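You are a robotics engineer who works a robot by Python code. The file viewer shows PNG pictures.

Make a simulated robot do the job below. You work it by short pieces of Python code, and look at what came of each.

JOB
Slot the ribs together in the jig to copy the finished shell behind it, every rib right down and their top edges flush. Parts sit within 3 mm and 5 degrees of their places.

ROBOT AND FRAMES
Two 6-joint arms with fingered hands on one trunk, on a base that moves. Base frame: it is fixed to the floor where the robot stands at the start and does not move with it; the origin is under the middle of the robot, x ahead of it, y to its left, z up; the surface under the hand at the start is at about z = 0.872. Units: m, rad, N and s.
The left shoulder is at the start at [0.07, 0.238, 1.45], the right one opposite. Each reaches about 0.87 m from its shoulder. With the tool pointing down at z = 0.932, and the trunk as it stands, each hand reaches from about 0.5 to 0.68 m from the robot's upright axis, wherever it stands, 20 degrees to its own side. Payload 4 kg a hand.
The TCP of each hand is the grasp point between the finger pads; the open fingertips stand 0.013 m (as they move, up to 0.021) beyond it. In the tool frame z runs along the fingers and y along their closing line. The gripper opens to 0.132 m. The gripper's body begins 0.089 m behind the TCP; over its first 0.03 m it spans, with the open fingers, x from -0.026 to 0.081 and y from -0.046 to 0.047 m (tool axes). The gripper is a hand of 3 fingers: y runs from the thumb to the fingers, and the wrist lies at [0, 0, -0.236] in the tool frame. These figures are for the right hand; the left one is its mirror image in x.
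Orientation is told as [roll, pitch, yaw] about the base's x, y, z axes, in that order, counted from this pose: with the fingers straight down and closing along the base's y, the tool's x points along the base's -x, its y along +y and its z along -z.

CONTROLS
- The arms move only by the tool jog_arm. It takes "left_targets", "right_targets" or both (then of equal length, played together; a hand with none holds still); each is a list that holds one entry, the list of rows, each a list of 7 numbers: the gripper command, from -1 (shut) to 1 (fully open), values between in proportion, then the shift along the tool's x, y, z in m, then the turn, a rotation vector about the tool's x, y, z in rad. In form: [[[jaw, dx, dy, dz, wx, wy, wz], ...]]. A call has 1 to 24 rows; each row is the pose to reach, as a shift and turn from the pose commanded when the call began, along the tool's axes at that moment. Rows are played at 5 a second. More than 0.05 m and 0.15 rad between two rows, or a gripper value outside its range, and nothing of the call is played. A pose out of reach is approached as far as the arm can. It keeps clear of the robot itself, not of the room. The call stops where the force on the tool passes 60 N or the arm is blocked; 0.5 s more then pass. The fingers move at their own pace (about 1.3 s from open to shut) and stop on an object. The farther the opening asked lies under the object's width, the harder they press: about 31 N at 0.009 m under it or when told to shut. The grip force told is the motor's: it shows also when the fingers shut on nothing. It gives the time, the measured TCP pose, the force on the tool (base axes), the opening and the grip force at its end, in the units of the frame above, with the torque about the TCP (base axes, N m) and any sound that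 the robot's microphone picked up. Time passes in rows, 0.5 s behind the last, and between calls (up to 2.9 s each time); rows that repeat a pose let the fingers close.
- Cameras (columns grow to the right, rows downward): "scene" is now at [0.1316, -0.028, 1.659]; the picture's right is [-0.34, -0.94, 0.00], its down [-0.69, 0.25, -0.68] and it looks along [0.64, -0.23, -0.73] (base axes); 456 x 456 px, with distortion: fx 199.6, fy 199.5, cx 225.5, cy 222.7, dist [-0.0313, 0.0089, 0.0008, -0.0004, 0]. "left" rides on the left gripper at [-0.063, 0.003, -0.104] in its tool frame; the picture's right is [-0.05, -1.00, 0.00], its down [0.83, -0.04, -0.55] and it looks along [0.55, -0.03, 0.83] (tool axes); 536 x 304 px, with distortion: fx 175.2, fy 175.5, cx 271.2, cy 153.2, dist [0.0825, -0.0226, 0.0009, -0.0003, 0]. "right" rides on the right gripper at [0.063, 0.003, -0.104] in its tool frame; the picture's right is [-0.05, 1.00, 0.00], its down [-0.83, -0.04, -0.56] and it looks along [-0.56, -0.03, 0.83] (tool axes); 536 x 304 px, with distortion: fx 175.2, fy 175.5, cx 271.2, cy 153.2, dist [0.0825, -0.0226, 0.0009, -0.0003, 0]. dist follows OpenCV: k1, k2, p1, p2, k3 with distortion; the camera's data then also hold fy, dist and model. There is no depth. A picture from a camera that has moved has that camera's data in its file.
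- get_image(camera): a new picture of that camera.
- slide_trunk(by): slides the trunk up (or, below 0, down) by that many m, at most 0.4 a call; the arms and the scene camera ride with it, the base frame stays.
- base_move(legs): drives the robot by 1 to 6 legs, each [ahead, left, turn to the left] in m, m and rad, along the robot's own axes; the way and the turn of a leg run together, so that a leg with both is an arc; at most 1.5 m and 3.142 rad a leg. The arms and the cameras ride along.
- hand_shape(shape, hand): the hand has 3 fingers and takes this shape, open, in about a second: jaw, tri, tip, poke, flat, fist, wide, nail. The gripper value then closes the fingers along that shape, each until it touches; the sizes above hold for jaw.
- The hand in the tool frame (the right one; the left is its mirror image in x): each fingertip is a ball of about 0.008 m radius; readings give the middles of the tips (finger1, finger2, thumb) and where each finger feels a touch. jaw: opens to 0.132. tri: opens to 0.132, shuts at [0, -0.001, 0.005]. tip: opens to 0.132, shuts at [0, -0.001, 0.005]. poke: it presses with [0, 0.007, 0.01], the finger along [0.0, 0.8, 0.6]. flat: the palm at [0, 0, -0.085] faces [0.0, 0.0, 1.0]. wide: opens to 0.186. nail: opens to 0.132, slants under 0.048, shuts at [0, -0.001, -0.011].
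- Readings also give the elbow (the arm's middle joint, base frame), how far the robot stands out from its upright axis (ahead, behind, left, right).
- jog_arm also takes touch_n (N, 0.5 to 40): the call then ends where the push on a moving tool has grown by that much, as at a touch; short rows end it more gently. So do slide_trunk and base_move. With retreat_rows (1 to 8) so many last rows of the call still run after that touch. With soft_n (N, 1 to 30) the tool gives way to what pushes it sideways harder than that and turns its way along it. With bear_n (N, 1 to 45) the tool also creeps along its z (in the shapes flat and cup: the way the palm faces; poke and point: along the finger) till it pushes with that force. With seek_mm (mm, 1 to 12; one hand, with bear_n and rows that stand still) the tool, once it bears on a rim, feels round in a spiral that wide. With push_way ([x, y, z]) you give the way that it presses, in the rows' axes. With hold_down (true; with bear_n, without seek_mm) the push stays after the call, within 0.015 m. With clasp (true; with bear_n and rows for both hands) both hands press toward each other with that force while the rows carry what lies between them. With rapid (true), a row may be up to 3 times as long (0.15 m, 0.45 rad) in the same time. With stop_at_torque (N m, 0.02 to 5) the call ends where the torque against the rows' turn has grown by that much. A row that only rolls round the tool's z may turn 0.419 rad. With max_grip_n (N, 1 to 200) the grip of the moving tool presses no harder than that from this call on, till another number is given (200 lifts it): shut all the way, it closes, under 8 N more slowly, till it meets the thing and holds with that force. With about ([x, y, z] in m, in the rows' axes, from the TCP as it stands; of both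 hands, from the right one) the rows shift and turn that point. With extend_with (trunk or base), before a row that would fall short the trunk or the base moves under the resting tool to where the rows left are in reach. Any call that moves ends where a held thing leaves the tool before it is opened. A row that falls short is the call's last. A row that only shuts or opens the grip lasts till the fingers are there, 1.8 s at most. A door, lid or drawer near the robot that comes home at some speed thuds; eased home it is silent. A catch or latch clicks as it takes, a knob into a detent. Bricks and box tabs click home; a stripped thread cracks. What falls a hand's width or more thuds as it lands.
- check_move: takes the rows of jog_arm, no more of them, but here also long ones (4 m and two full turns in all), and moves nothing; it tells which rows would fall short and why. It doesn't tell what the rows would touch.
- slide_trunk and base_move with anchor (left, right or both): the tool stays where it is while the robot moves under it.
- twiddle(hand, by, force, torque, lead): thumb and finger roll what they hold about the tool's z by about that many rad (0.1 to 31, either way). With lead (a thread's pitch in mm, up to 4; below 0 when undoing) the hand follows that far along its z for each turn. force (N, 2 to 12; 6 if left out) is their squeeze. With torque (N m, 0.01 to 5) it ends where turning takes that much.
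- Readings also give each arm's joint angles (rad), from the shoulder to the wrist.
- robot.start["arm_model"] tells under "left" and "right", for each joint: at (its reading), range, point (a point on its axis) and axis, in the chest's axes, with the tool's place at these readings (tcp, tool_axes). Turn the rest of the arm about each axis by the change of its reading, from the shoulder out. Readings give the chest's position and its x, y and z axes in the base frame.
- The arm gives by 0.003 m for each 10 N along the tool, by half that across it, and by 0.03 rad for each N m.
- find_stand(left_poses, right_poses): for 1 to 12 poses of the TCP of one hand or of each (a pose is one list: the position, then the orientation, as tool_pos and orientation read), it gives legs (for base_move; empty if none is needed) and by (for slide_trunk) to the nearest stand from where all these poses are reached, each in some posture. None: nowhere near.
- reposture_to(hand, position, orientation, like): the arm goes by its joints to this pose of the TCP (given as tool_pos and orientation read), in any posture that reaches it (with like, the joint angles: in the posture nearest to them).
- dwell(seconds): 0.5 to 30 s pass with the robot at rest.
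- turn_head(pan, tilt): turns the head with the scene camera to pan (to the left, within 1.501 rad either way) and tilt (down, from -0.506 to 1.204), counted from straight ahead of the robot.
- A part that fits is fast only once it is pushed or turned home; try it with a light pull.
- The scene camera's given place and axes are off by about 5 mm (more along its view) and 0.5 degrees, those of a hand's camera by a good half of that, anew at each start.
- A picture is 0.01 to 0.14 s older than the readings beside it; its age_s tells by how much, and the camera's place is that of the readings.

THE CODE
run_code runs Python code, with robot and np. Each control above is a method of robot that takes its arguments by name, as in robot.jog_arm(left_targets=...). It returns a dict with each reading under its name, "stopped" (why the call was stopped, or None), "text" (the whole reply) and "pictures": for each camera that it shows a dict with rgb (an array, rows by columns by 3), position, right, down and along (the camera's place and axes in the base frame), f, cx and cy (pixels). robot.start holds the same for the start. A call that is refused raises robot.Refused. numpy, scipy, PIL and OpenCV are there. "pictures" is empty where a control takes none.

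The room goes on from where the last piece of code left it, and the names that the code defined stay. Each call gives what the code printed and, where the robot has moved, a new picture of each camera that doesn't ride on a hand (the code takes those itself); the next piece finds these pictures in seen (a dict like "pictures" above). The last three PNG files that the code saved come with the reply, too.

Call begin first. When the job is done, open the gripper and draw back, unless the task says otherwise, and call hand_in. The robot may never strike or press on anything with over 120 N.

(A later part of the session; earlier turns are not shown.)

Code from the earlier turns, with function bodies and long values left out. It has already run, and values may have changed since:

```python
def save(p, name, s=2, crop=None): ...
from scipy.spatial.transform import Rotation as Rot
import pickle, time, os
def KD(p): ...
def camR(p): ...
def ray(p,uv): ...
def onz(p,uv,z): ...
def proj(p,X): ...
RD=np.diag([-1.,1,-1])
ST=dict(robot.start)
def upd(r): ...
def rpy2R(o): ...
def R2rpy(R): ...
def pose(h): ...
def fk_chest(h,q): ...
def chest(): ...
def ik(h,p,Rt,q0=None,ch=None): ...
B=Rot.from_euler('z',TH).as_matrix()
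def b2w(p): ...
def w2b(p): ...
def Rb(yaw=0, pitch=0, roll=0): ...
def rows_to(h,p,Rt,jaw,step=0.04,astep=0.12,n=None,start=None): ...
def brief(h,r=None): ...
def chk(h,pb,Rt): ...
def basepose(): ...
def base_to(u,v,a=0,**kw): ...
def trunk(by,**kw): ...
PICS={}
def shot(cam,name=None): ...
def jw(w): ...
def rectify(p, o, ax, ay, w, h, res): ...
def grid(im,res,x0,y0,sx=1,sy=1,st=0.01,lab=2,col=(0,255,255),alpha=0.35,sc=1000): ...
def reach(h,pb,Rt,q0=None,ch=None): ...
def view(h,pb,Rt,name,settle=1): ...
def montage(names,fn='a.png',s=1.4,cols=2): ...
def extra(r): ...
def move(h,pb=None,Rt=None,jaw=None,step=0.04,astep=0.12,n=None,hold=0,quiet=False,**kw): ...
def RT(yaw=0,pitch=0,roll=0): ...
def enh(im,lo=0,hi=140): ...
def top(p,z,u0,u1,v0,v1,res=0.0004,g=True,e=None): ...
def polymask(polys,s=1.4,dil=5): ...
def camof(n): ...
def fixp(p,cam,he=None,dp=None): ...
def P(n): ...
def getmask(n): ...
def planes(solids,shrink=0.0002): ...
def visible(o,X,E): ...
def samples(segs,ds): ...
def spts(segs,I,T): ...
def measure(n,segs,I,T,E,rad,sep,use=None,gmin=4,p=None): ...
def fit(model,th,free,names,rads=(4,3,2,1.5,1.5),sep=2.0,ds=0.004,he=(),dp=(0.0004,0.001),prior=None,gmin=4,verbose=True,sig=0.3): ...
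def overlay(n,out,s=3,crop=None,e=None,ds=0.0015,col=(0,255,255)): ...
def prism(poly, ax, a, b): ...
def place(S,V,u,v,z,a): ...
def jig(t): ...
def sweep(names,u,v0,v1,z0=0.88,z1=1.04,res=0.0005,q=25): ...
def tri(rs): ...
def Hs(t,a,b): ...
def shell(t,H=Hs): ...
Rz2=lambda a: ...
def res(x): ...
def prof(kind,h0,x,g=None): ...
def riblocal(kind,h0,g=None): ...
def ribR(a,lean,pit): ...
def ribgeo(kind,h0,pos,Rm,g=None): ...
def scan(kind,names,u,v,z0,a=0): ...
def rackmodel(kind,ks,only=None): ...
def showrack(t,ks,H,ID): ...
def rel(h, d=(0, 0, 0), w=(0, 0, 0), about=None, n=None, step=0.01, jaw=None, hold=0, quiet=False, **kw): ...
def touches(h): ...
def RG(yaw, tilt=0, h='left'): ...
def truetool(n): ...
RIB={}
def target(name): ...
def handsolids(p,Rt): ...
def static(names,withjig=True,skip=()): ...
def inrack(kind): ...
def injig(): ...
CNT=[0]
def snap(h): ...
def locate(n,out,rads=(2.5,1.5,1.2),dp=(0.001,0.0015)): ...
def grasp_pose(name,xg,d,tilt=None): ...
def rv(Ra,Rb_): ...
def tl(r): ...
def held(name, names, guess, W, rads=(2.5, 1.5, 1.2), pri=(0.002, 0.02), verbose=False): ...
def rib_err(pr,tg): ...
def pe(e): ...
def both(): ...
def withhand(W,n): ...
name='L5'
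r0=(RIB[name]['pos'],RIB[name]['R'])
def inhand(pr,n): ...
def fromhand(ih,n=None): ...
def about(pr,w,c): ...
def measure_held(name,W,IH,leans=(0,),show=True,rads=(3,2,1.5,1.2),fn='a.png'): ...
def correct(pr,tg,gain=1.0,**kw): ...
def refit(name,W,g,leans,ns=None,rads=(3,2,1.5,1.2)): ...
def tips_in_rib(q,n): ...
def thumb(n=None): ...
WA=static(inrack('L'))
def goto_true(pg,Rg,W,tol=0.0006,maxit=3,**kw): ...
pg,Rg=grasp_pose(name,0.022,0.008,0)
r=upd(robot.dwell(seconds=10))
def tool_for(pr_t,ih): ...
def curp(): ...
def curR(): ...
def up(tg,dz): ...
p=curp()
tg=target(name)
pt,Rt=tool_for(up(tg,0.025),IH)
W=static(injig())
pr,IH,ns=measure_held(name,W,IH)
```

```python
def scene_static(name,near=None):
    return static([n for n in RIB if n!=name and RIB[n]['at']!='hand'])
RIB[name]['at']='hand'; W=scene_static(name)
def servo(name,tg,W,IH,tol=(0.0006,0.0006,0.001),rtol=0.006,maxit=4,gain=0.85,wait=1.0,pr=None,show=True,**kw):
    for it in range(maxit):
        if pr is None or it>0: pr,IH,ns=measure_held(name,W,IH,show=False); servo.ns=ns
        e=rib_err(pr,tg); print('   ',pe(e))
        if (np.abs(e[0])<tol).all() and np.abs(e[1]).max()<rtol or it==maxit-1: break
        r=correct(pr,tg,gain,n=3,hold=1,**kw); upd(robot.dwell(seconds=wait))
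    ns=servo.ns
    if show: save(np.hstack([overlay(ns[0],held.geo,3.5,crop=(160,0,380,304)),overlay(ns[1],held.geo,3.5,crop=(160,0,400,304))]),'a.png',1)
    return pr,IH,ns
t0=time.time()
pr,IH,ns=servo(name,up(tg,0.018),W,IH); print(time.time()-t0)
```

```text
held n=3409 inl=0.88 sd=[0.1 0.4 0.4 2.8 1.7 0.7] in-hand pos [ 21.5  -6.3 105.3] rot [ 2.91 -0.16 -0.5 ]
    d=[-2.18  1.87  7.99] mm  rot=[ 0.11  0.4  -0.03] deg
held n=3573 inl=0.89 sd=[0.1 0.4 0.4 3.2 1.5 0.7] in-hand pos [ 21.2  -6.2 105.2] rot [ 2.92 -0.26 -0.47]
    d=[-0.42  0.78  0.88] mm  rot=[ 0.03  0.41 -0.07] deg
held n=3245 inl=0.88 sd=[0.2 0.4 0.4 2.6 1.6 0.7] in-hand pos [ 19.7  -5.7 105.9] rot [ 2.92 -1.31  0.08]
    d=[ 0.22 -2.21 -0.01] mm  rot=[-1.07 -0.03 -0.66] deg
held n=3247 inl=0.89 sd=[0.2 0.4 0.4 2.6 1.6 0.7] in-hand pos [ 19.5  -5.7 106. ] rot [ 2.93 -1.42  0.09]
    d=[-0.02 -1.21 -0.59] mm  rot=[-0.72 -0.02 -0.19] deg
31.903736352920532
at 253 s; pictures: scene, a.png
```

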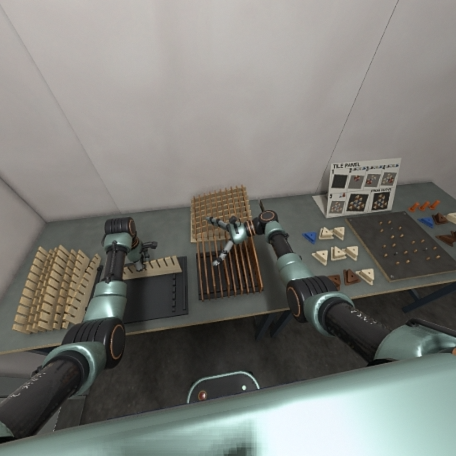

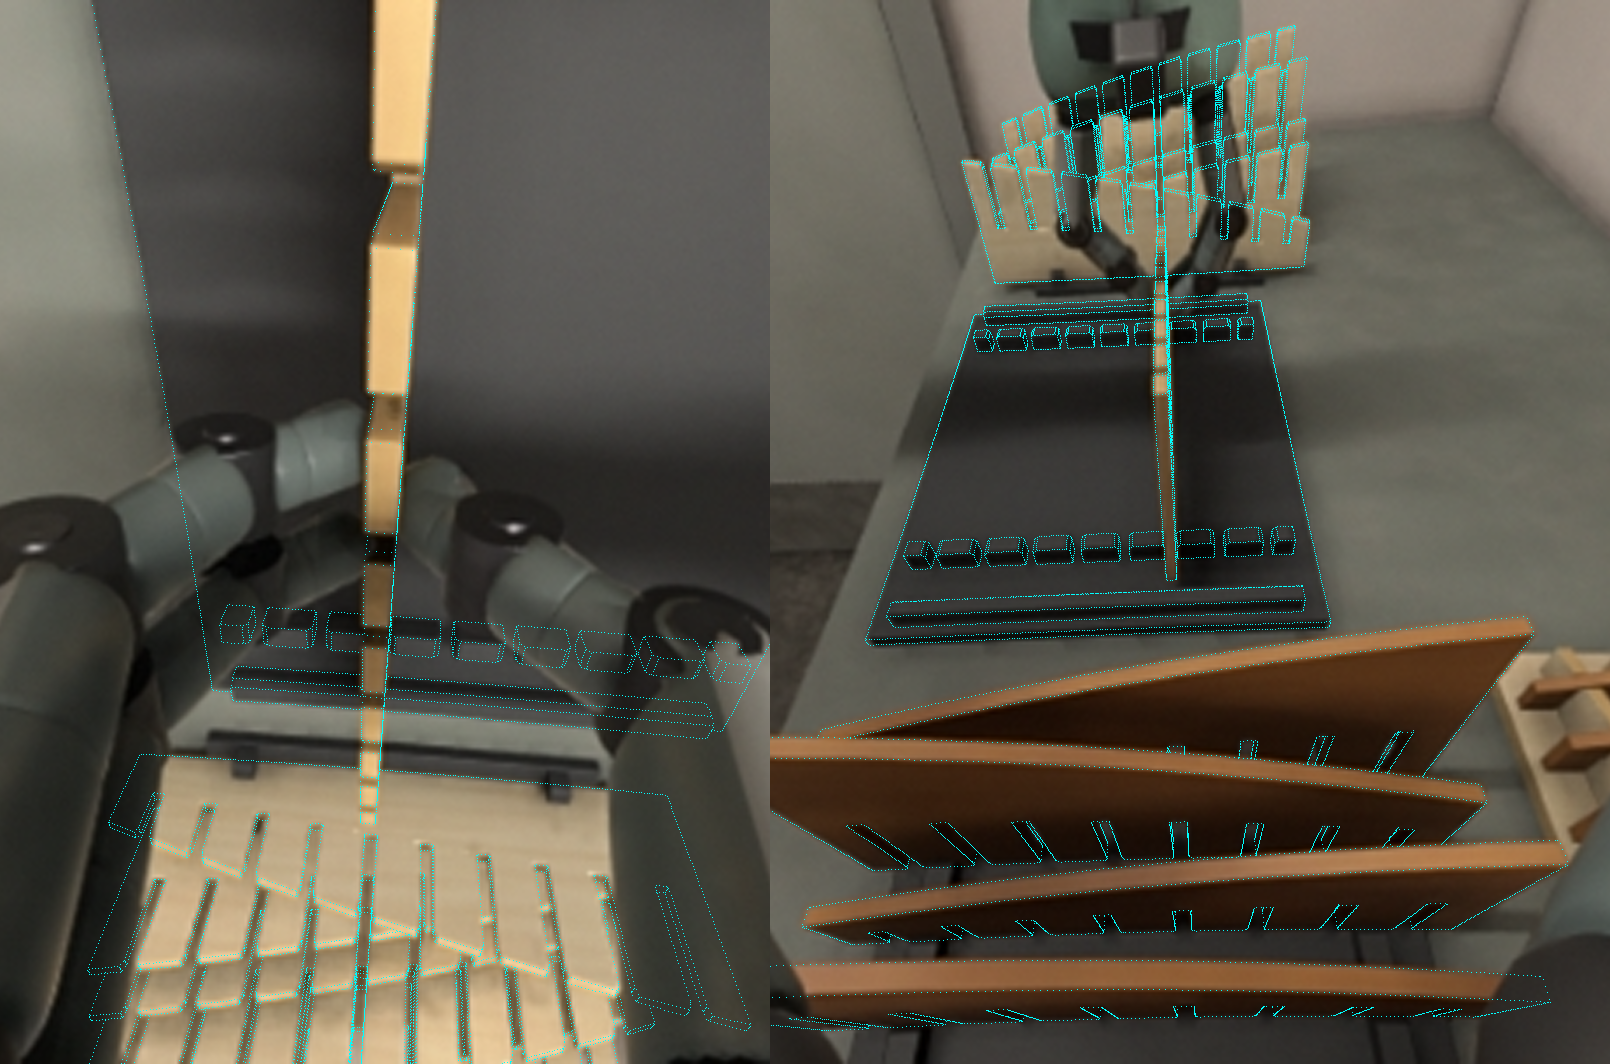

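```python
def quick_ih(name,n,IH):
    r=RIB[name]; S0,V0=riblocal(r['kind'],r['h']); p0,R0=fromhand(IH,n)
    def m(t):
        Rm=Rot.from_rotvec([t['a'],t['b'],t['c']]).as_matrix()@R0; c0=R0@[0,0,r['h']]; pos=p0+c0+[t['x'],t['y'],t['z']]-Rm@[0,0,r['h']]; m.out=(pos,Rm)
        return S0@Rm.T+pos,[v@Rm.T+pos for v in V0]
    t=fit(m,dict.fromkeys('xyzabc',0.),list('xyzabc'),[n],rads=(3,2,1.2),sep=1.5,ds=0.003,dp=None,verbose=False,prior=dict(zip('xyzabc',[0.003]*3+[0.05]*3))); m(t)
    return inhand(m.out,n)
def pih(ih): return f"pos {np.round(ih[0]*1e3,1)} rot {np.round(np.degrees(Rot.from_matrix(ih[1]@RD).as_rotvec()),2)}"
for i in range(8):
    upd(robot.dwell(seconds=0.5+0.07*i)); n=snap('left'); print(ST['clock'],pih(quick_ih(name,n,IH)),ST['left_width'],ST['left_finger_force'],ST['left_fingertips'])
```

```text
253.5 pos [ 19.5  -5.7 105.9] rot [ 2.94 -1.45  0.09] 0.0021 7.5 [[-0.0126, 0.009, 0.0052], [0.0121, 0.0093, 0.0047], [-0.0001, -0.0101, 0.004]]
254.1 pos [ 19.5  -5.7 105.9] rot [ 2.94 -1.44  0.09] 0.0021 6.7 [[-0.0126, 0.009, 0.0052], [0.0121, 0.0093, 0.0047], [-0.0001, -0.0101, 0.004]]
254.7 pos [ 19.4  -5.7 105.9] rot [ 2.94 -1.47  0.1 ] 0.0021 6.8 [[-0.0126, 0.009, 0.0052], [0.0121, 0.0093, 0.0047], [-0.0001, -0.0101, 0.004]]
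255.4 pos [ 19.5  -5.7 105.9] rot [ 2.94 -1.45  0.1 ] 0.0021 7.3 [[-0.0126, 0.009, 0.0052], [0.0121, 0.0093, 0.0047], [-0.0001, -0.0101, 0.004]]
256.2 pos [ 17.5  -7.2 103.5] rot [ 3.22 -1.66 -0.38] 0.0026 7.2 [[-0.0126, 0.009, 0.0052], [0.0121, 0.0093, 0.0047], [-0.0001, -0.0101, 0.004]]
257.1 pos [ 17.4  -7.3 103.4] rot [ 3.29 -1.74 -0.28] 0.0029 6.3 [[-0.0126, 0.009, 0.0052], [0.0121, 0.0093, 0.0047], [-0.0001, -0.0101, 0.004]]
258.0 pos [ 17.3  -7.2 103.4] rot [ 3.28 -1.72 -0.28] 0.0029 7.2 [[-0.0126, 0.009, 0.0052], [0.0121, 0.0093, 0.0047], [-0.0001, -0.0101, 0.004]]
259.0 pos [ 17.4  -7.2 103.5] rot [ 3.28 -1.72 -0.28] 0.0029 7.0 [[-0.0126, 0.009, 0.0052], [0.0121, 0.0093, 0.0047], [-0.0001, -0.0101, 0.004]]
at 259 s; pictures: scene
```

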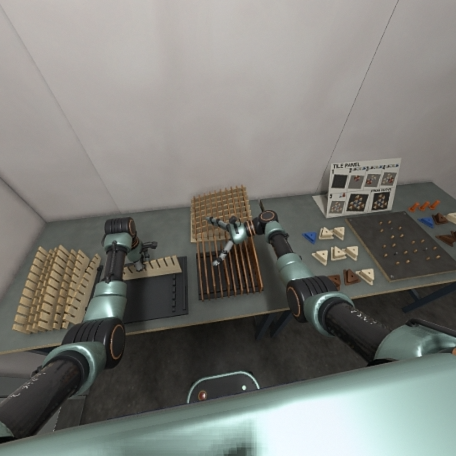

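```python
a='Lx%d'%(CNT[0]-4); b='Lx%d'%(CNT[0]-3)
save(np.hstack([enh(PICS[k]['rgb'][60:220,210:340],0,200) for k in(a,b)]),'b.png',6)
IH=quick_ih(name,n,IH)
pr,IH,ns=measure_held(name,W,IH); print(pe(rib_err(pr,tg)),tips_in_rib(pr,ns[0])); print(tl({'text':ST['text']}))
```

```text
held n=3287 inl=0.88 sd=[0.1 0.4 0.4 3.  1.9 0.8] in-hand pos [ 17.9  -7.5 104.2] rot [ 3.45 -1.34 -0.24]
d=[-1.58 -2.77 18.96] mm  rot=[-0.62  0.65  0.23] deg [[32.9, 10.4, -12.0], [8.2, 10.7, -6.0], [20.3, -8.7, -9.2]]
['left_fingertips: [[-0.0126, 0.009, 0.0052], [0.0121, 0.0093, 0.0047], [-0.0001, -0.0101, 0.004]]', 'left_touch: [[-0.012, 0.0023, 0.0052], [0.0106, 0.0036, 0.0043], [-0.0003, -0.0029, 0.0043]]']
at 259 s; pictures: b.png, a.png
```

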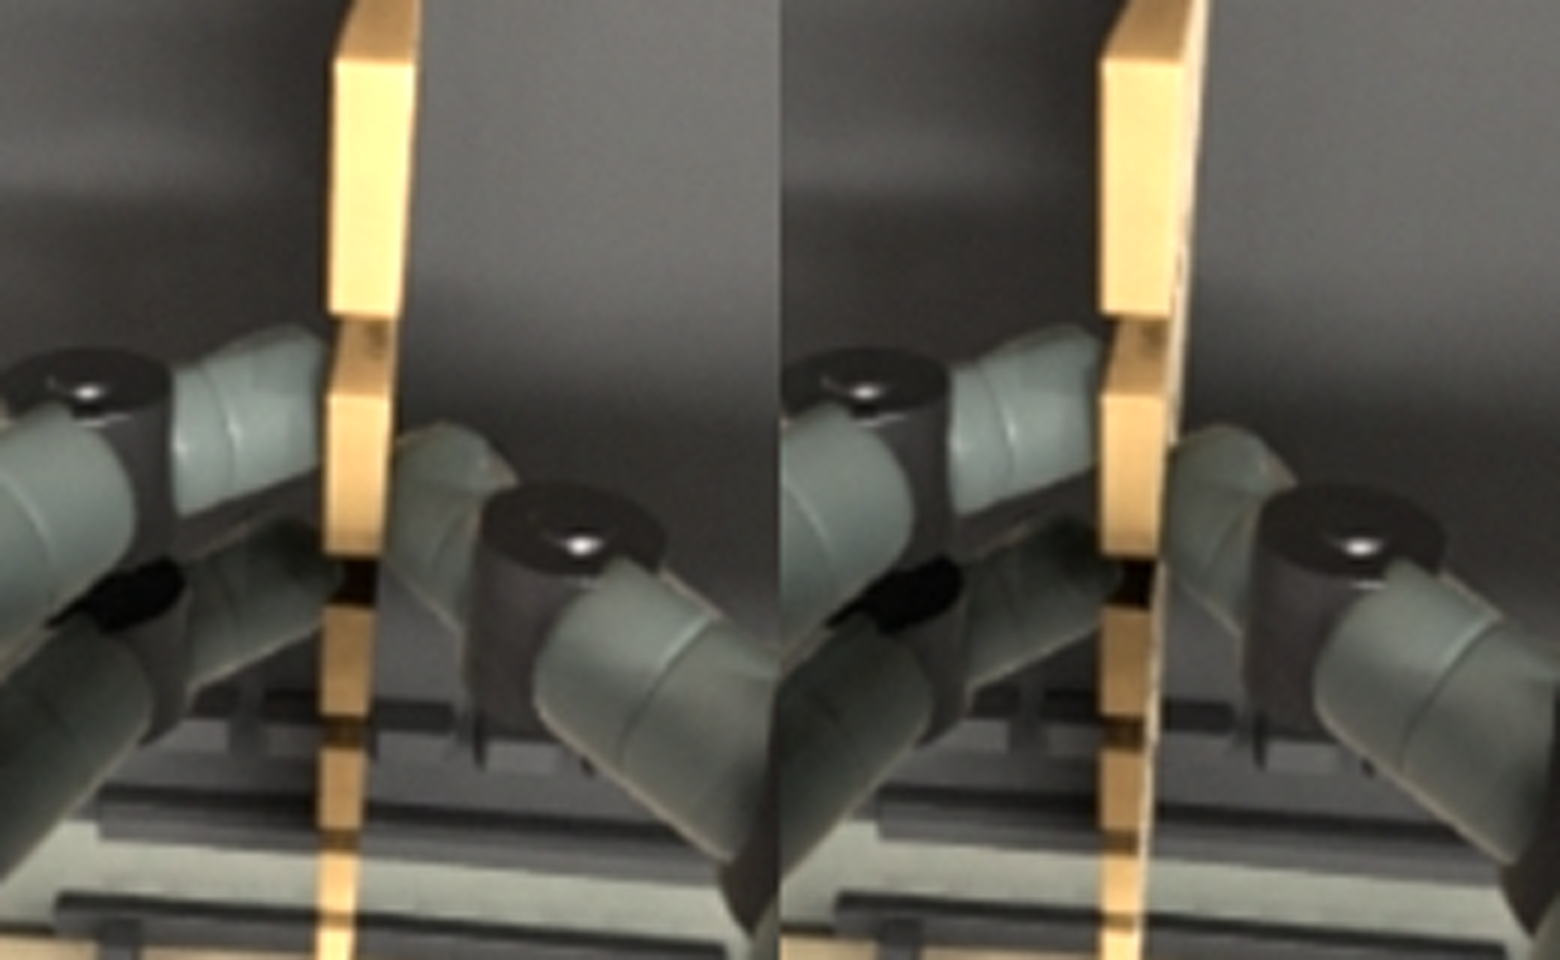

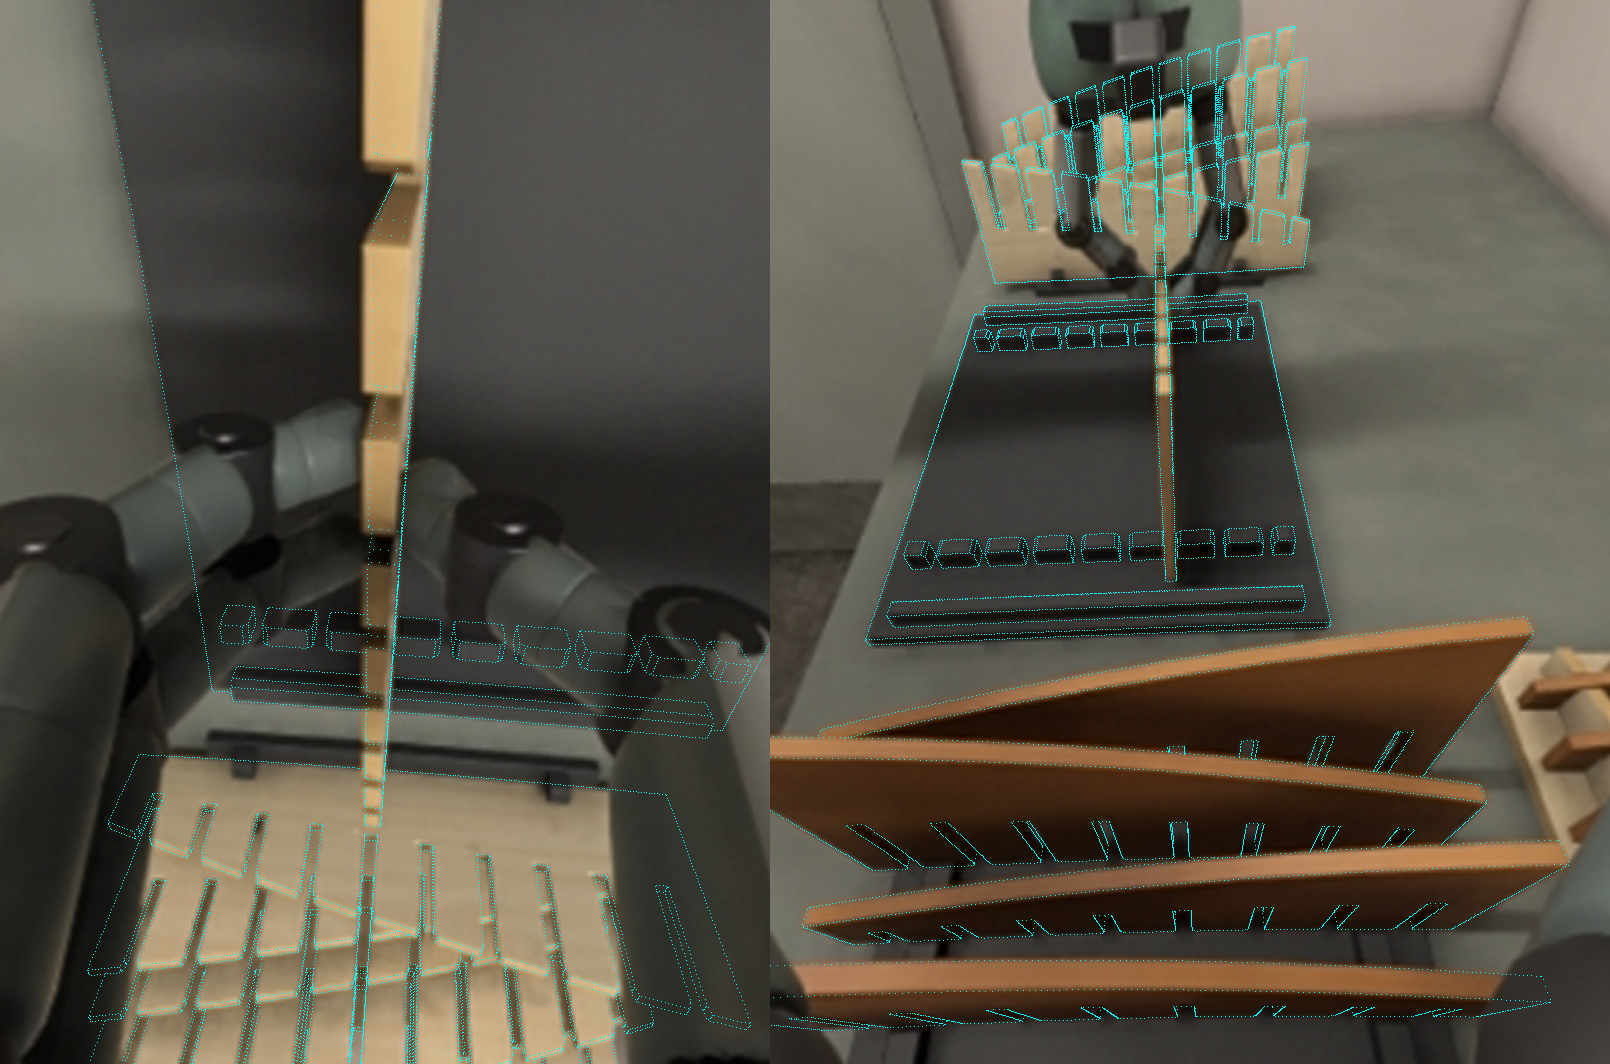

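```python
import inspect
_planes=planes; _PC={}
def planes(solids,shrink=0.0002):
    E=[]
    for V in solids:
        key=V.tobytes()
        if key not in _PC:
            if len(_PC)>20000: _PC.clear()
            _PC[key]=_planes([V],shrink)[0]
        E.append(_PC[key])
    m=max(len(e) for e in E); return np.array([np.vstack([e]+[e[:1]]*(m-len(e))) for e in E],np.float32)
def visible(o,X,E):
    out=np.ones(len(X),bool)
    if E is None or len(X)==0: return out
    S_,F_=E.shape[:2]; N=np.ascontiguousarray(E[...,:3].transpose(1,0,2)); d0=(N@o.astype(np.float32)+E[...,3].T); D=(X-o).astype(np.float32)
    for a in range(0,len(X),1000):
        Dd=D[a:a+1000]; tin=np.full((len(Dd),S_),-1e9,np.float32); tout=-tin
        for f in range(F_):
            dn=Dd@N[f].T; dn[dn==0]=1e-12; t=-d0[f]/dn; neg=dn<0
            np.maximum(tin,t,out=tin,where=neg); np.minimum(tout,t,out=tout,where=~neg)
        out[a:a+1000]=~((tin<tout)&(tin<1)&(tout>0)).any(1)
    return out
def score(out,ns,ds=0.003):
    segs,sol=out[:2]; E=planes(sol); I,T=samples(segs,ds); s=0
    for n in ns:
        m=measure(n,segs,I,T,E,1.0,0,None,3)
        if m is None: continue
        e=((m['uv']-proj(P(n),b2w(spts(segs,I,T)[m['k']])))*m['nr']).sum(1); g=m['w']*np.exp(-e**2/2/0.3**2)
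        # count each image spot once
        key=np.round(m['uv']/[1.5,1.5]).astype(int); d={}
        for k_,x in zip(map(tuple,key),g): d[k_]=max(d.get(k_,0),x)
        s+=sum(d.values())
    return s
def ribfit(name,ns,g,c,occ,rads=(2,1.2,1.0),pri=(0.0005,0.03),free='xyzabc',ds=0.003):
    r=RIB[name]; S0,V0=riblocal(r['kind'],r['h']); p0,R0=g
    def m(t):
        Q=Rot.from_rotvec([t['a'],t['b'],t['c']]).as_matrix(); pos=c+Q@(p0-c)+[t['x'],t['y'],t['z']]; Rm=Q@R0; m.out=(pos,Rm)
        return S0@Rm.T+pos,occ+[v@Rm.T+pos for v in V0]
    t=fit(m,dict.fromkeys('xyzabc',0.),list(free),ns,rads=rads,sep=1.3,ds=ds,dp=None,verbose=False,prior=dict(zip('xyzabc',[pri[0]]*3+[pri[1]]*3)))
    o=m(t); return m.out,score(o,ns),o
GP={}
def measure_held(name,W,IH,leans=(0,1.2,-1.2,2.4,-2.4),show=True,fn='a.png',ns=None,pri=(0.0003,0.03)):
    ns=ns or both(); r=RIB[name]; g=fromhand(IH,ns[0]); hs=handsolids(*truetool(ns[0]))[:7]
    fat=[v*[1,2.2,1]@g[1].T+g[0] for v in riblocal(r['kind'],r['h'])[1]]
    for n in ns: fit(lambda t:(W[0],W[1]+fat+(hs if camof(n)!='left' else [])),{},[],[n],rads=(2.5,1.3),sep=1.5,ds=0.006,dp=(0.001,0.0015),verbose=False)
    ptool,Rtool=truetool(ns[0]); g=fromhand(IH,ns[0]); c=ptool+Rtool@[0,0,0.0047]
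    if name in GP: g=(g[0]+(ptool+Rtool@GP[name][0])-(g[0]+g[1]@GP[name][1]),g[1])
    occ=[v for v in W[1] if np.linalg.norm(v.mean(0)[:2]-g[0][:2])<0.33 and v[:,2].max()>0.89]
    res=[ribfit(name,ns,about(g,g[1][:,0]*np.radians(a),c),c,occ,pri=pri) for a in leans]
    b=max(res,key=lambda x:x[1]); pr=b[0]; held.geo=(np.concatenate([W[0],b[2][0]]),W[1]+b[2][1][len(occ):])
    ih=inhand(pr,ns[0]); print(f"held {pih(ih)} scores",[(round(x[1]),round(float(np.degrees(Rot.from_matrix(inhand(x[0],ns[0])[1]@RD).as_rotvec()[0])),1)) for x in res])
    if show: showheld(ns,fn)
    return pr,ih,ns
def showheld(ns,fn='a.png'): save(np.hstack([overlay(ns[0],held.geo,3.5,crop=(180,0,360,270)),overlay(ns[1],held.geo,4.5,crop=(170,0,390,210))]),fn,1)
def setgp(name,ih): GP[name]=(np.array([0,0,0.0047]),ih[1].T@(np.array([0,0,0.0047])-ih[0]))
IHg=(np.array([19.5,-5.7,105.9])/1e3,Rot.from_rotvec(np.radians([2.94,-1.45,0.09])).as_matrix()@RD); setgp(name,IHg); print(GP)
t0=time.time(); pr,IH,ns=measure_held(name,W,IHg); print(pe(rib_err(pr,tg)),time.time()-t0)
```

```text
{'L5': (array([0.    , 0.    , 0.0047]), array([0.0221, 0.0005, 0.1008]))}
held pos [ 19.8  -7.4 105.6] rot [ 3.97 -1.3  -0.27] scores [(290, 4.0), (290, 4.0), (290, 4.0), (287, 4.0), (290, 4.0)]
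d=[-1.75 -1.02 17.62] mm  rot=[-0.6   1.03  0.19] deg 3.5405631065368652
at 259 s; pictures: a.png
```

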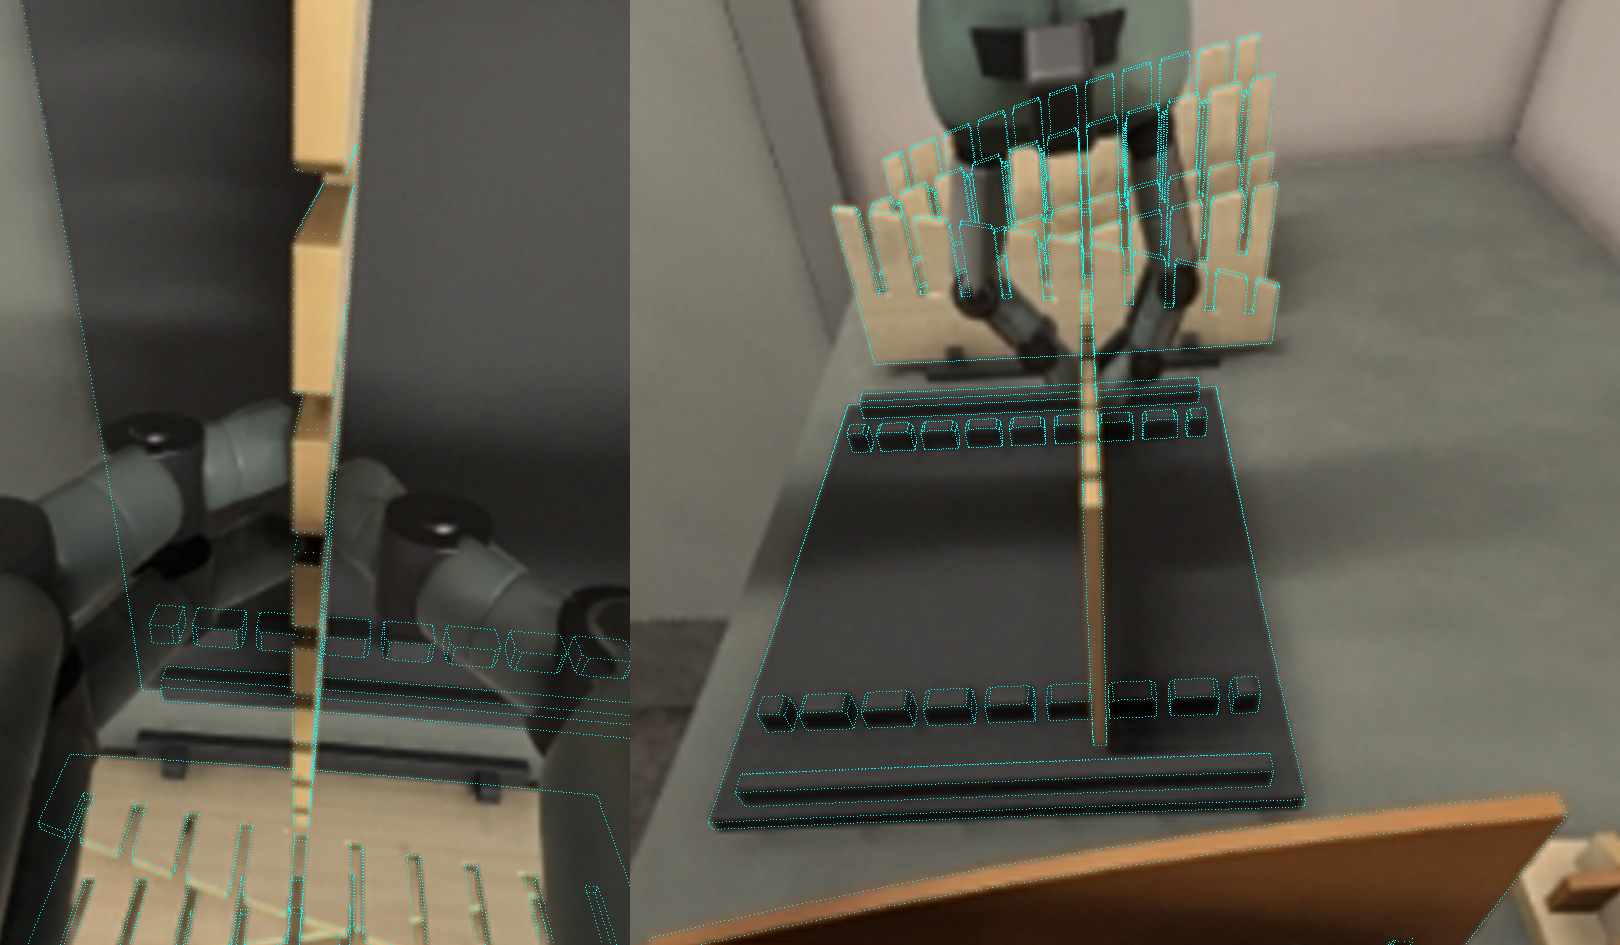

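```python
def servo(name,tg,W,IH,tol=(0.0007,0.0007,0.0015),rtol=0.008,maxit=4,gain=0.9,wait=0.6,**kw):
    for it in range(maxit):
        pr,IH,ns=measure_held(name,W,IH,leans=(0,1.5,-1.5),show=False)
        e=rib_err(pr,tg); print('    err',pe(e))
        if (np.abs(e[0])<tol).all() and np.abs(e[1]).max()<rtol or it==maxit-1: break
        r=correct(pr,tg,gain,n=3,hold=1,**kw); upd(robot.dwell(seconds=wait))
    return pr,IH,ns
pr,IH,ns=servo(name,up(tg,0.018),W,IH)
e=rib_err(pr,tg)
r=rel('left',[0,0,-e[0][2]-0.001],step=0.002,touch_n=3)
pr,IH,ns=measure_held(name,W,IH); print(pe(rib_err(pr,tg)))
```

```text
held pos [ 19.8  -7.4 105.6] rot [ 3.96 -1.3  -0.27] scores [(288, 4.0), (289, 4.0), (252, 4.4)]
    err d=[-1.74 -0.97 -0.39] mm  rot=[-0.59  1.02  0.19] deg
held pos [ 19.6  -8.  105.6] rot [ 4.33 -1.38 -0.13] scores [(276, 4.3), (280, 4.3), (278, 4.3)]
    err d=[-0.7   0.93 -0.37] mm  rot=[0.08 0.52 0.07] deg
held pos [ 20.   -8.  105.6] rot [ 4.23 -1.16 -0.53] scores [(309, 4.2), (307, 4.2), (310, 4.2)]
    err d=[ 0.44 -0.3   0.49] mm  rot=[ 0.21 -0.09  0.45] deg
l t=264 p=[ 0.6627 -0.1367  0.9845] rpy=[  4.41   1.43 -90.31] F=[ 1.   2.7 -0.2] T=[0.02 0.01 0.03] w=0.0027 g=7.0 STOP:stopped in row 9 (left hand): the force on the tool changed by as much as was asked; the commanded pose now lies on the row's line, as far along as the tool got
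   >> stopped in row 9 (left hand): the force on the tool changed by as much as was asked; the commanded pose now lies on the row's line, as far along as the tool got
held pos [ 19.1  -8.5 105.8] rot [ 4.59 -1.82 -0.33] scores [(315, 4.6), (315, 4.5), (315, 4.6), (315, 4.5), (317, 4.6)]
d=[-0.2   0.01  6.44] mm  rot=[-0.42  0.17  0.21] deg
at 265 s; pictures: scene, a.png
```

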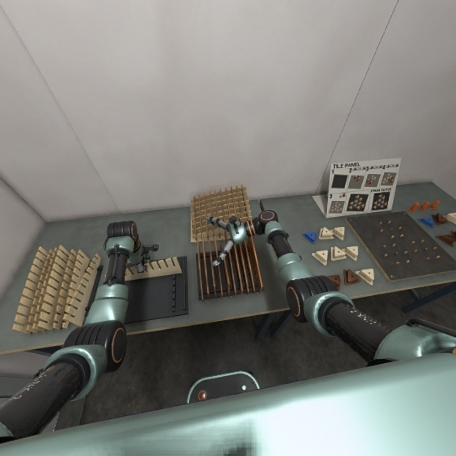

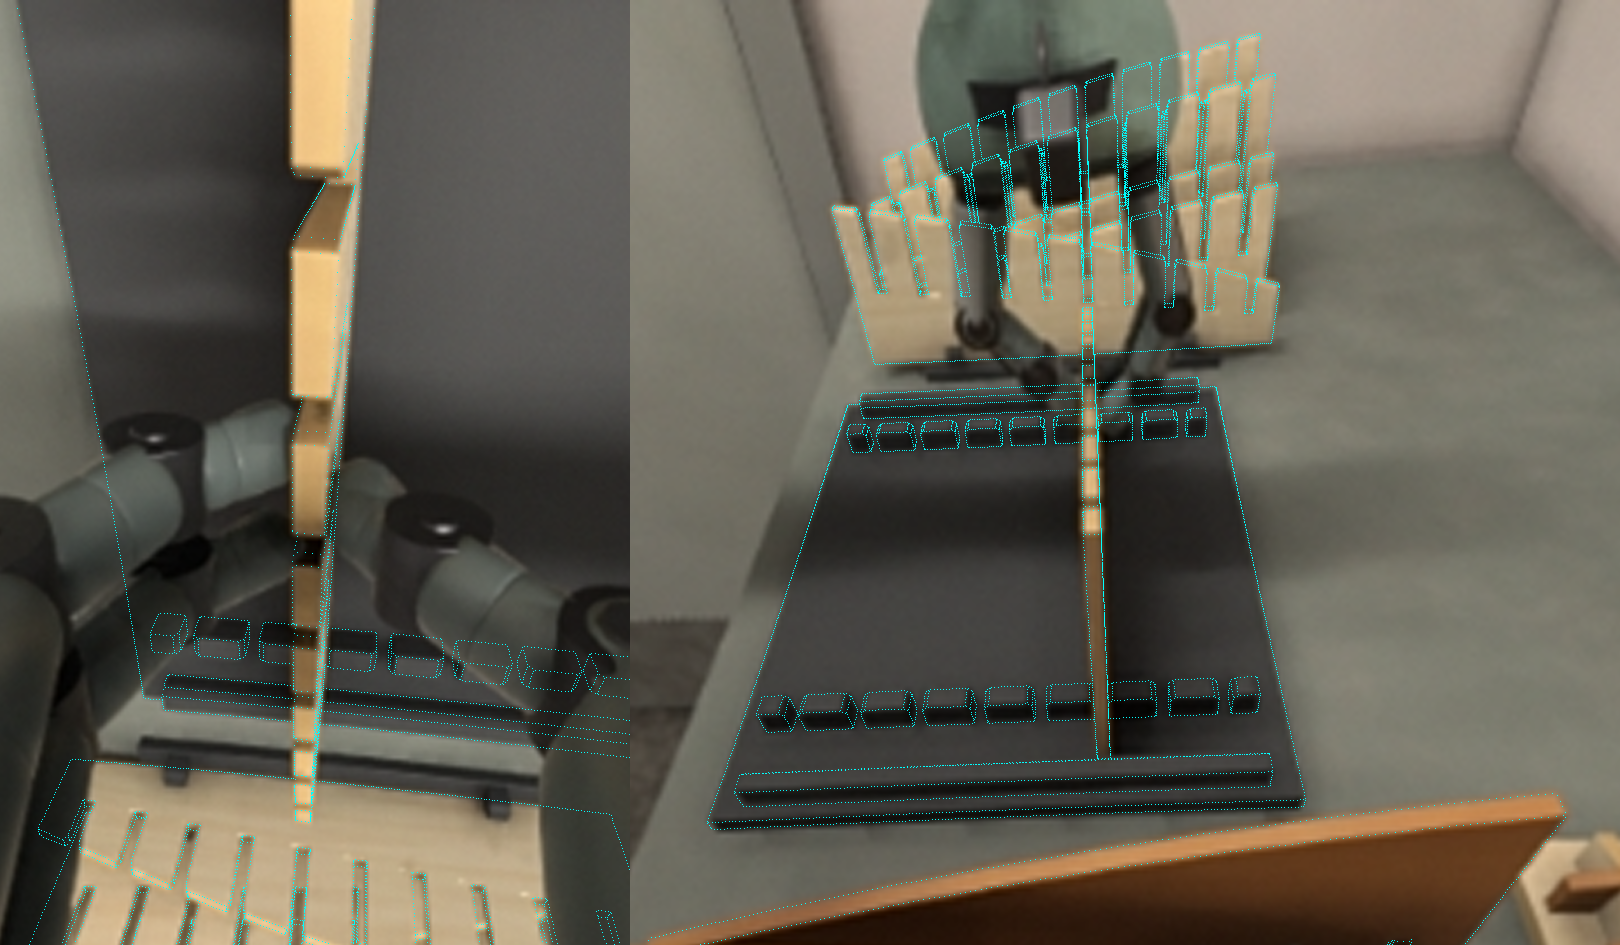

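```python
rel('left',[0,0.0007,0],hold=2)
r=rel('left',[0,0,-0.0075],step=0.0012,touch_n=4,hold=2)
pr,IH,ns=measure_held(name,W,IH); print(pe(rib_err(pr,tg)))
```

```text
l t=265 p=[ 0.6621 -0.1366  0.984 ] rpy=[  4.3    1.49 -90.37] F=[-0.1  0.4 -1. ] T=[ 0.02  0.01 -0.01] w=0.0031 g=7.6 
l t=267 p=[ 0.6629 -0.1377  0.9782] rpy=[  4.35   1.38 -90.31] F=[-1.1  0.7  1.4] T=[-0.01 -0.   -0.03] w=0.0031 g=7.4 
held pos [ 19.7  -9.  105.3] rot [ 4.89 -1.4  -0.22] scores [(304, 4.9), (305, 4.9), (218, 6.7), (304, 4.9), (304, 4.9)]
d=[-0.09 -0.3  -0.04] mm  rot=[0.08 0.55 0.17] deg
at 267 s; pictures: scene, a.png
```

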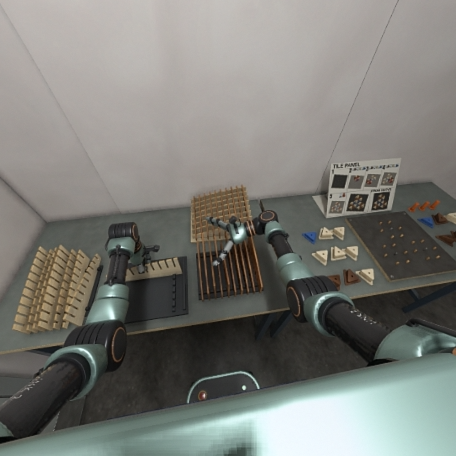

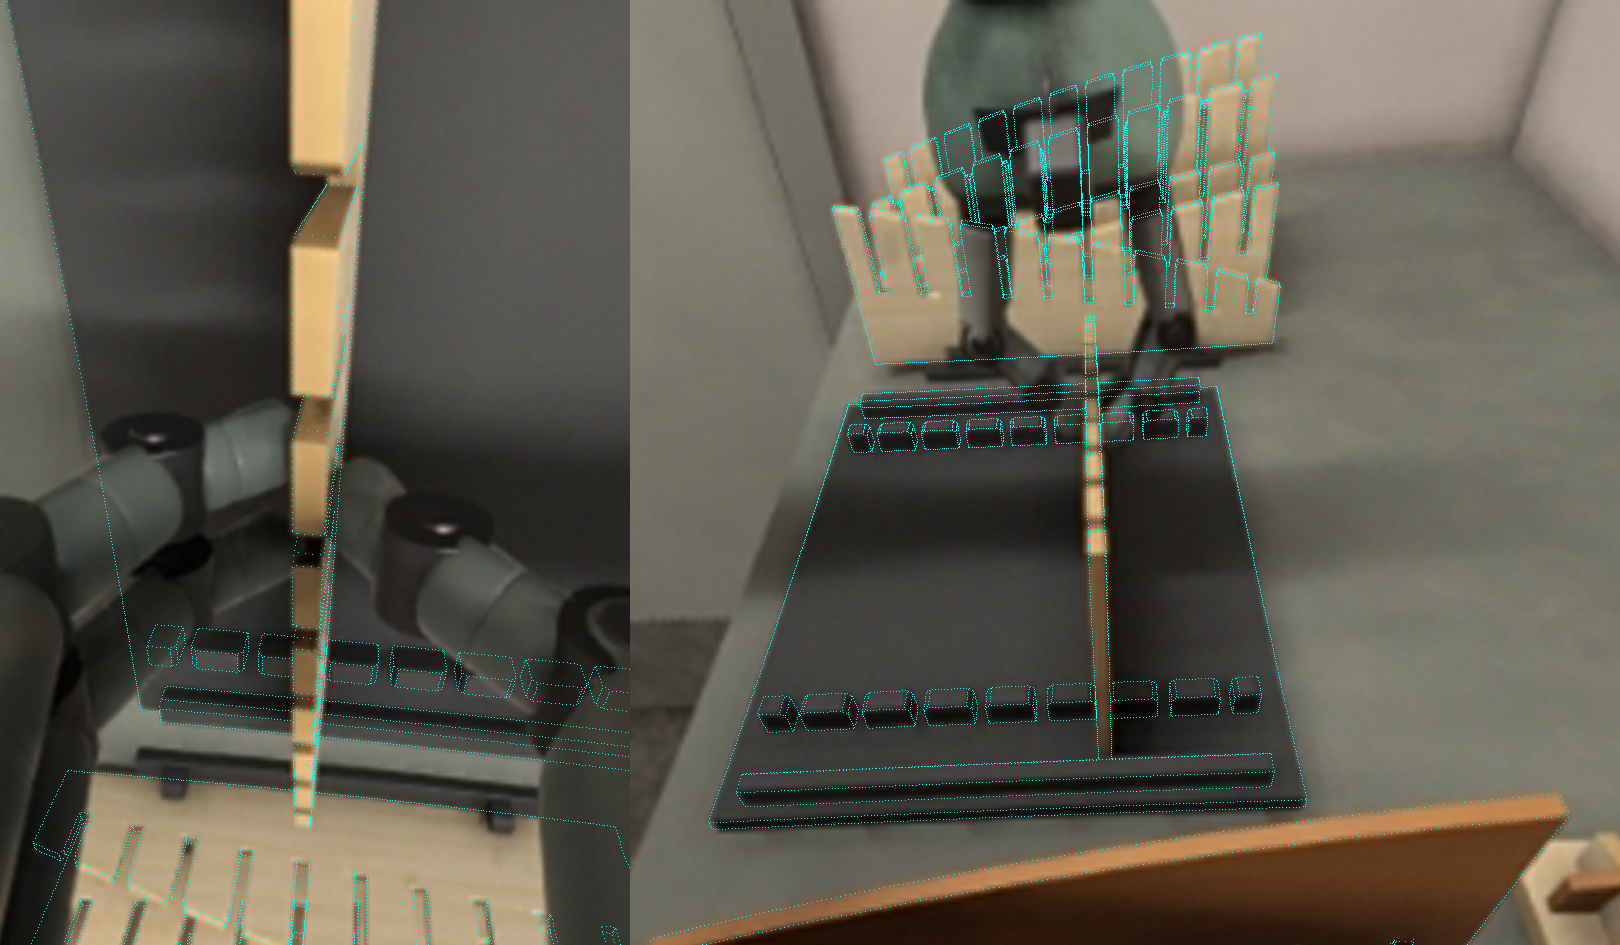

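```python
def check_rib(name,tg,leans=(0,),ns=None,store=True,show=True):
    ns=ns or both(); Wq=scene_static(name); r=RIB[name]; hs=handsolids(*truetool(ns[0]))[:7]; s_,v_=ribgeo(r['kind'],r['h'],*tg)
    for n in ns: fit(lambda t:(Wq[0],Wq[1]+v_+(hs if camof(n)!='left' else [])),{},[],[n],rads=(2.5,1.3),sep=1.5,ds=0.006,dp=(0.001,0.0015),verbose=False)
    occ=[v for v in Wq[1] if np.linalg.norm(v.mean(0)[:2]-tg[0][:2])<0.33 and v[:,2].max()>0.88]
    res=[ribfit(name,ns,about(tg,tg[1][:,0]*np.radians(a),tg[0]),tg[0],occ,pri=(0.001,0.03)) for a in leans]
    b=max(res,key=lambda x:x[1]); pr=b[0]; held.geo=(np.concatenate([Wq[0],b[2][0]]),Wq[1]+b[2][1][len(occ):])
    print(name,'placed',pe(rib_err(pr,tg)),[round(x[1]) for x in res])
    if show: showheld(ns)
    return pr
r=rel('left',jaw=jw(0.014),hold=2); print(tl(r))
r=rel('left',[0,0,0.04],step=0.006,touch_n=4)
pr=check_rib(name,tg,leans=(0,2,-2)); RIB[name].update(pos=tg[0],R=tg[1],at='jig')
```

```text
l t=269 p=[ 0.6623 -0.1378  0.9778] rpy=[  4.35   1.38 -90.31] F=[ 0.1  0.3 -0.3] T=[-0.02 -0.01 -0.03] w=0.0137 g=0.2 
['left_fingertips: [[-0.0123, 0.0147, 0.0059], [0.0123, 0.0149, 0.0052], [0.0003, -0.0157, 0.0046]]']
l t=271 p=[ 0.6621 -0.1359  1.0181] rpy=[  4.35   1.38 -90.31] F=[-0.2 -0.7  0.1] T=[-0.04 -0.02  0.02] w=0.0138 g=0.2 
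L5 placed d=[-0.14 -0.2  -0.24] mm  rot=[0.01 0.03 0.13] deg [277, 214, 275]
at 271 s; pictures: scene, a.png
```

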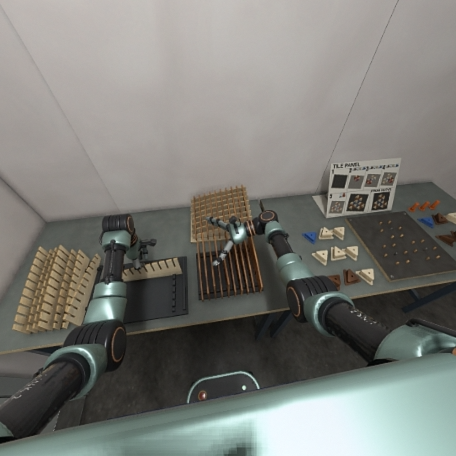

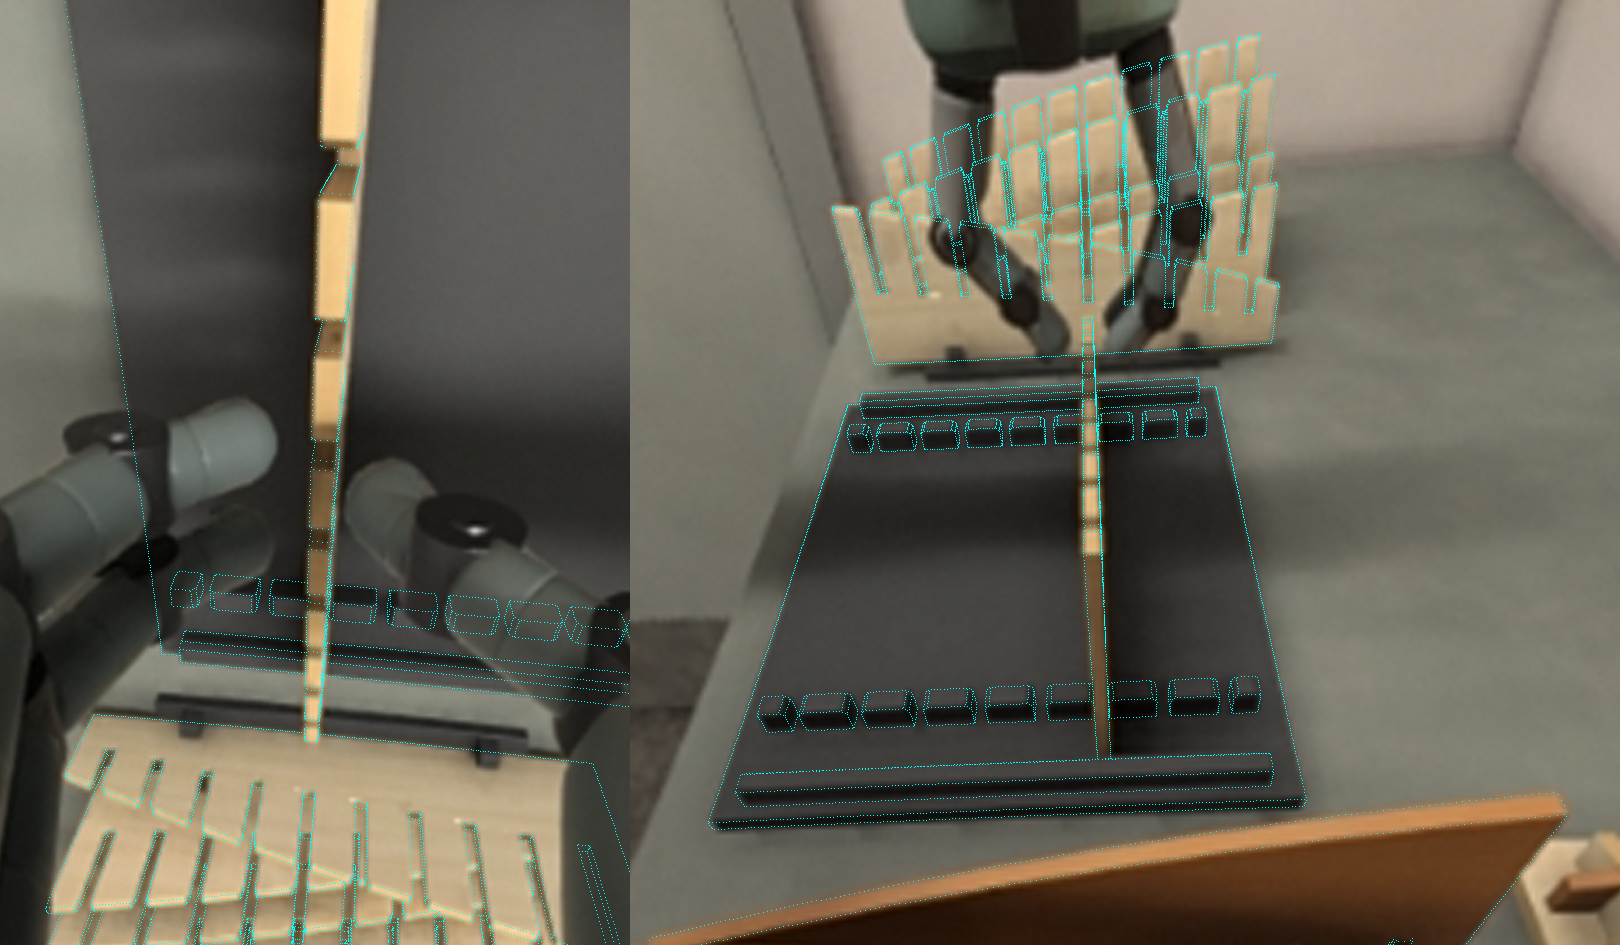

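```python
def clearance(p,Rt,w,skip=(),names=None):
    best=(9,None); caps=[]
    for x,s,z in((-0.012,1,0.0053),(0.012,1,0.0053),(0,-1,0.004)):
        a=np.array([x,s*(w/2+0.0085)-0.0005,z]); b=a+[0,s*0.015,-0.0145]; c=b+[0,s*0.019,-0.030]
        caps+=[(a,b,0.008,0.009),(b,c,0.009,0.011)]
    for n in names or RIB:
        r=RIB[n]
        if n in skip or r['at']=='hand': continue
        L=0.155 if r['kind']=='L' else 0.125; x=np.arange(-L,L+1e-6,0.001); X=np.vstack([np.c_[x,x*0+y,prof(r['kind'],r['h'],x)] for y in(-0.003,0,0.003)])@r['R'].T+r['pos']; X=(X-p)@Rt
        for a,b,r0_,r1_ in caps:
            t=np.clip((X-a)@(b-a)/((b-a)@(b-a)),0,1); d=(np.linalg.norm(X-a-t[:,None]*(b-a),axis=1)-(r0_+t*(r1_-r0_))).min()
            if d<best[0]: best=(d,n)
    return round(best[0]*1e3,1),best[1]
def yaw_of(Rt): 
    a=np.degrees(np.arctan2(-Rt[1,0],-Rt[0,0])); return a-360 if a>85 else a
def turn_to(p,Rt,**kw):
    # go to the pose by way of yaw -90 if the turn is large, so the wrist takes the allowed way round
    a0,a1=yaw_of(curR()),yaw_of(Rt)
    if abs(a1-a0)>130: move('left',(curp()+p)/2,B@Rot.from_euler('z',(a1-a0)/2,degrees=True).as_matrix()@curR(),quiet=True,**kw)
    return move('left',p,B@Rt,**kw)
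def approach(name,xg,d,tilt=None,w=0.013,X=0.585,zsafe=1.07,roll=0.0):
    pg,Rg=grasp_pose(name,xg,d,tilt)
    if roll: pg,Rg=about((pg,Rg),Rg[:,0]*np.radians(roll),pg+Rg@[0,0,0.0047])
    print('grasp',pg,'clear',clearance(pg,Rg,w,skip=[name]))
    p=curp()
    if p[2]<zsafe-0.005: move('left',[p[0],p[1],zsafe],quiet=True,step=0.03)
    base_to(pg[0]-X,pg[1]-0.25,0)
    turn_to(np.r_[pg[:2],zsafe],Rg,jaw=jw(w),quiet=True)
    move('left',pg+[0,0,0.022],B@Rg,step=0.02,hold=2,quiet=True)
    WA=static([n for n in RIB if RIB[n]['at']!='hand'])
    goto_true(pg+[0,0,0.022],Rg,WA,maxit=2)
    n=snap('left'); p,Rt=locate(n,WA)
    r=rel('left',pg-p,rv(Rg,Rt),step=0.003,touch_n=3,hold=1); print(tl(r))
    n=goto_true(pg,Rg,WA,maxit=2,tol=0.0008,touch_n=3)
    save(overlay(n,WA,4,crop=(150,0,390,230)),'a.png',1)
    return pg,Rg
name='L6'; pg,Rg=approach(name,0.022,0.0065)
```

```text
grasp [0.6688 0.2359 0.983 ] clear (np.float64(2.4), 'L4')
base [ 0.0807 -0.0166  0.0068] None
loc Lx75 n=1418 med=0.18 inl=0.90 true-read mm [-0.4 -0.5 -0.2] mrad [-1.1  0.6  1.1]
   err [-0.4 -0.2 -0.1] [-0.12  0.19  0.14]
loc Lx76 n=1411 med=0.18 inl=0.90 true-read mm [-0.4 -0.5 -0.2] mrad [-1.1  0.7  1.1]
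l t=281 p=[0.6696 0.2357 0.984 ] rpy=[  0.29 -11.34  -0.53] F=[0.6 0.3 0.4] T=[0.   0.   0.03] w=0.0132 g=0.0 
['left_fingertips: [[-0.0123, 0.0147, 0.0059], [0.0121, 0.0144, 0.0052], [0.0003, -0.0157, 0.0046]]']
loc Lx77 n=1380 med=0.19 inl=0.88 true-read mm [-0.6  0.5 -0.2] mrad [-2.2  2.1  2. ]
   err [0.3 0.4 0.8] [ 0.15 -0.08 -0.14]
at 281 s; pictures: scene, a.png
```

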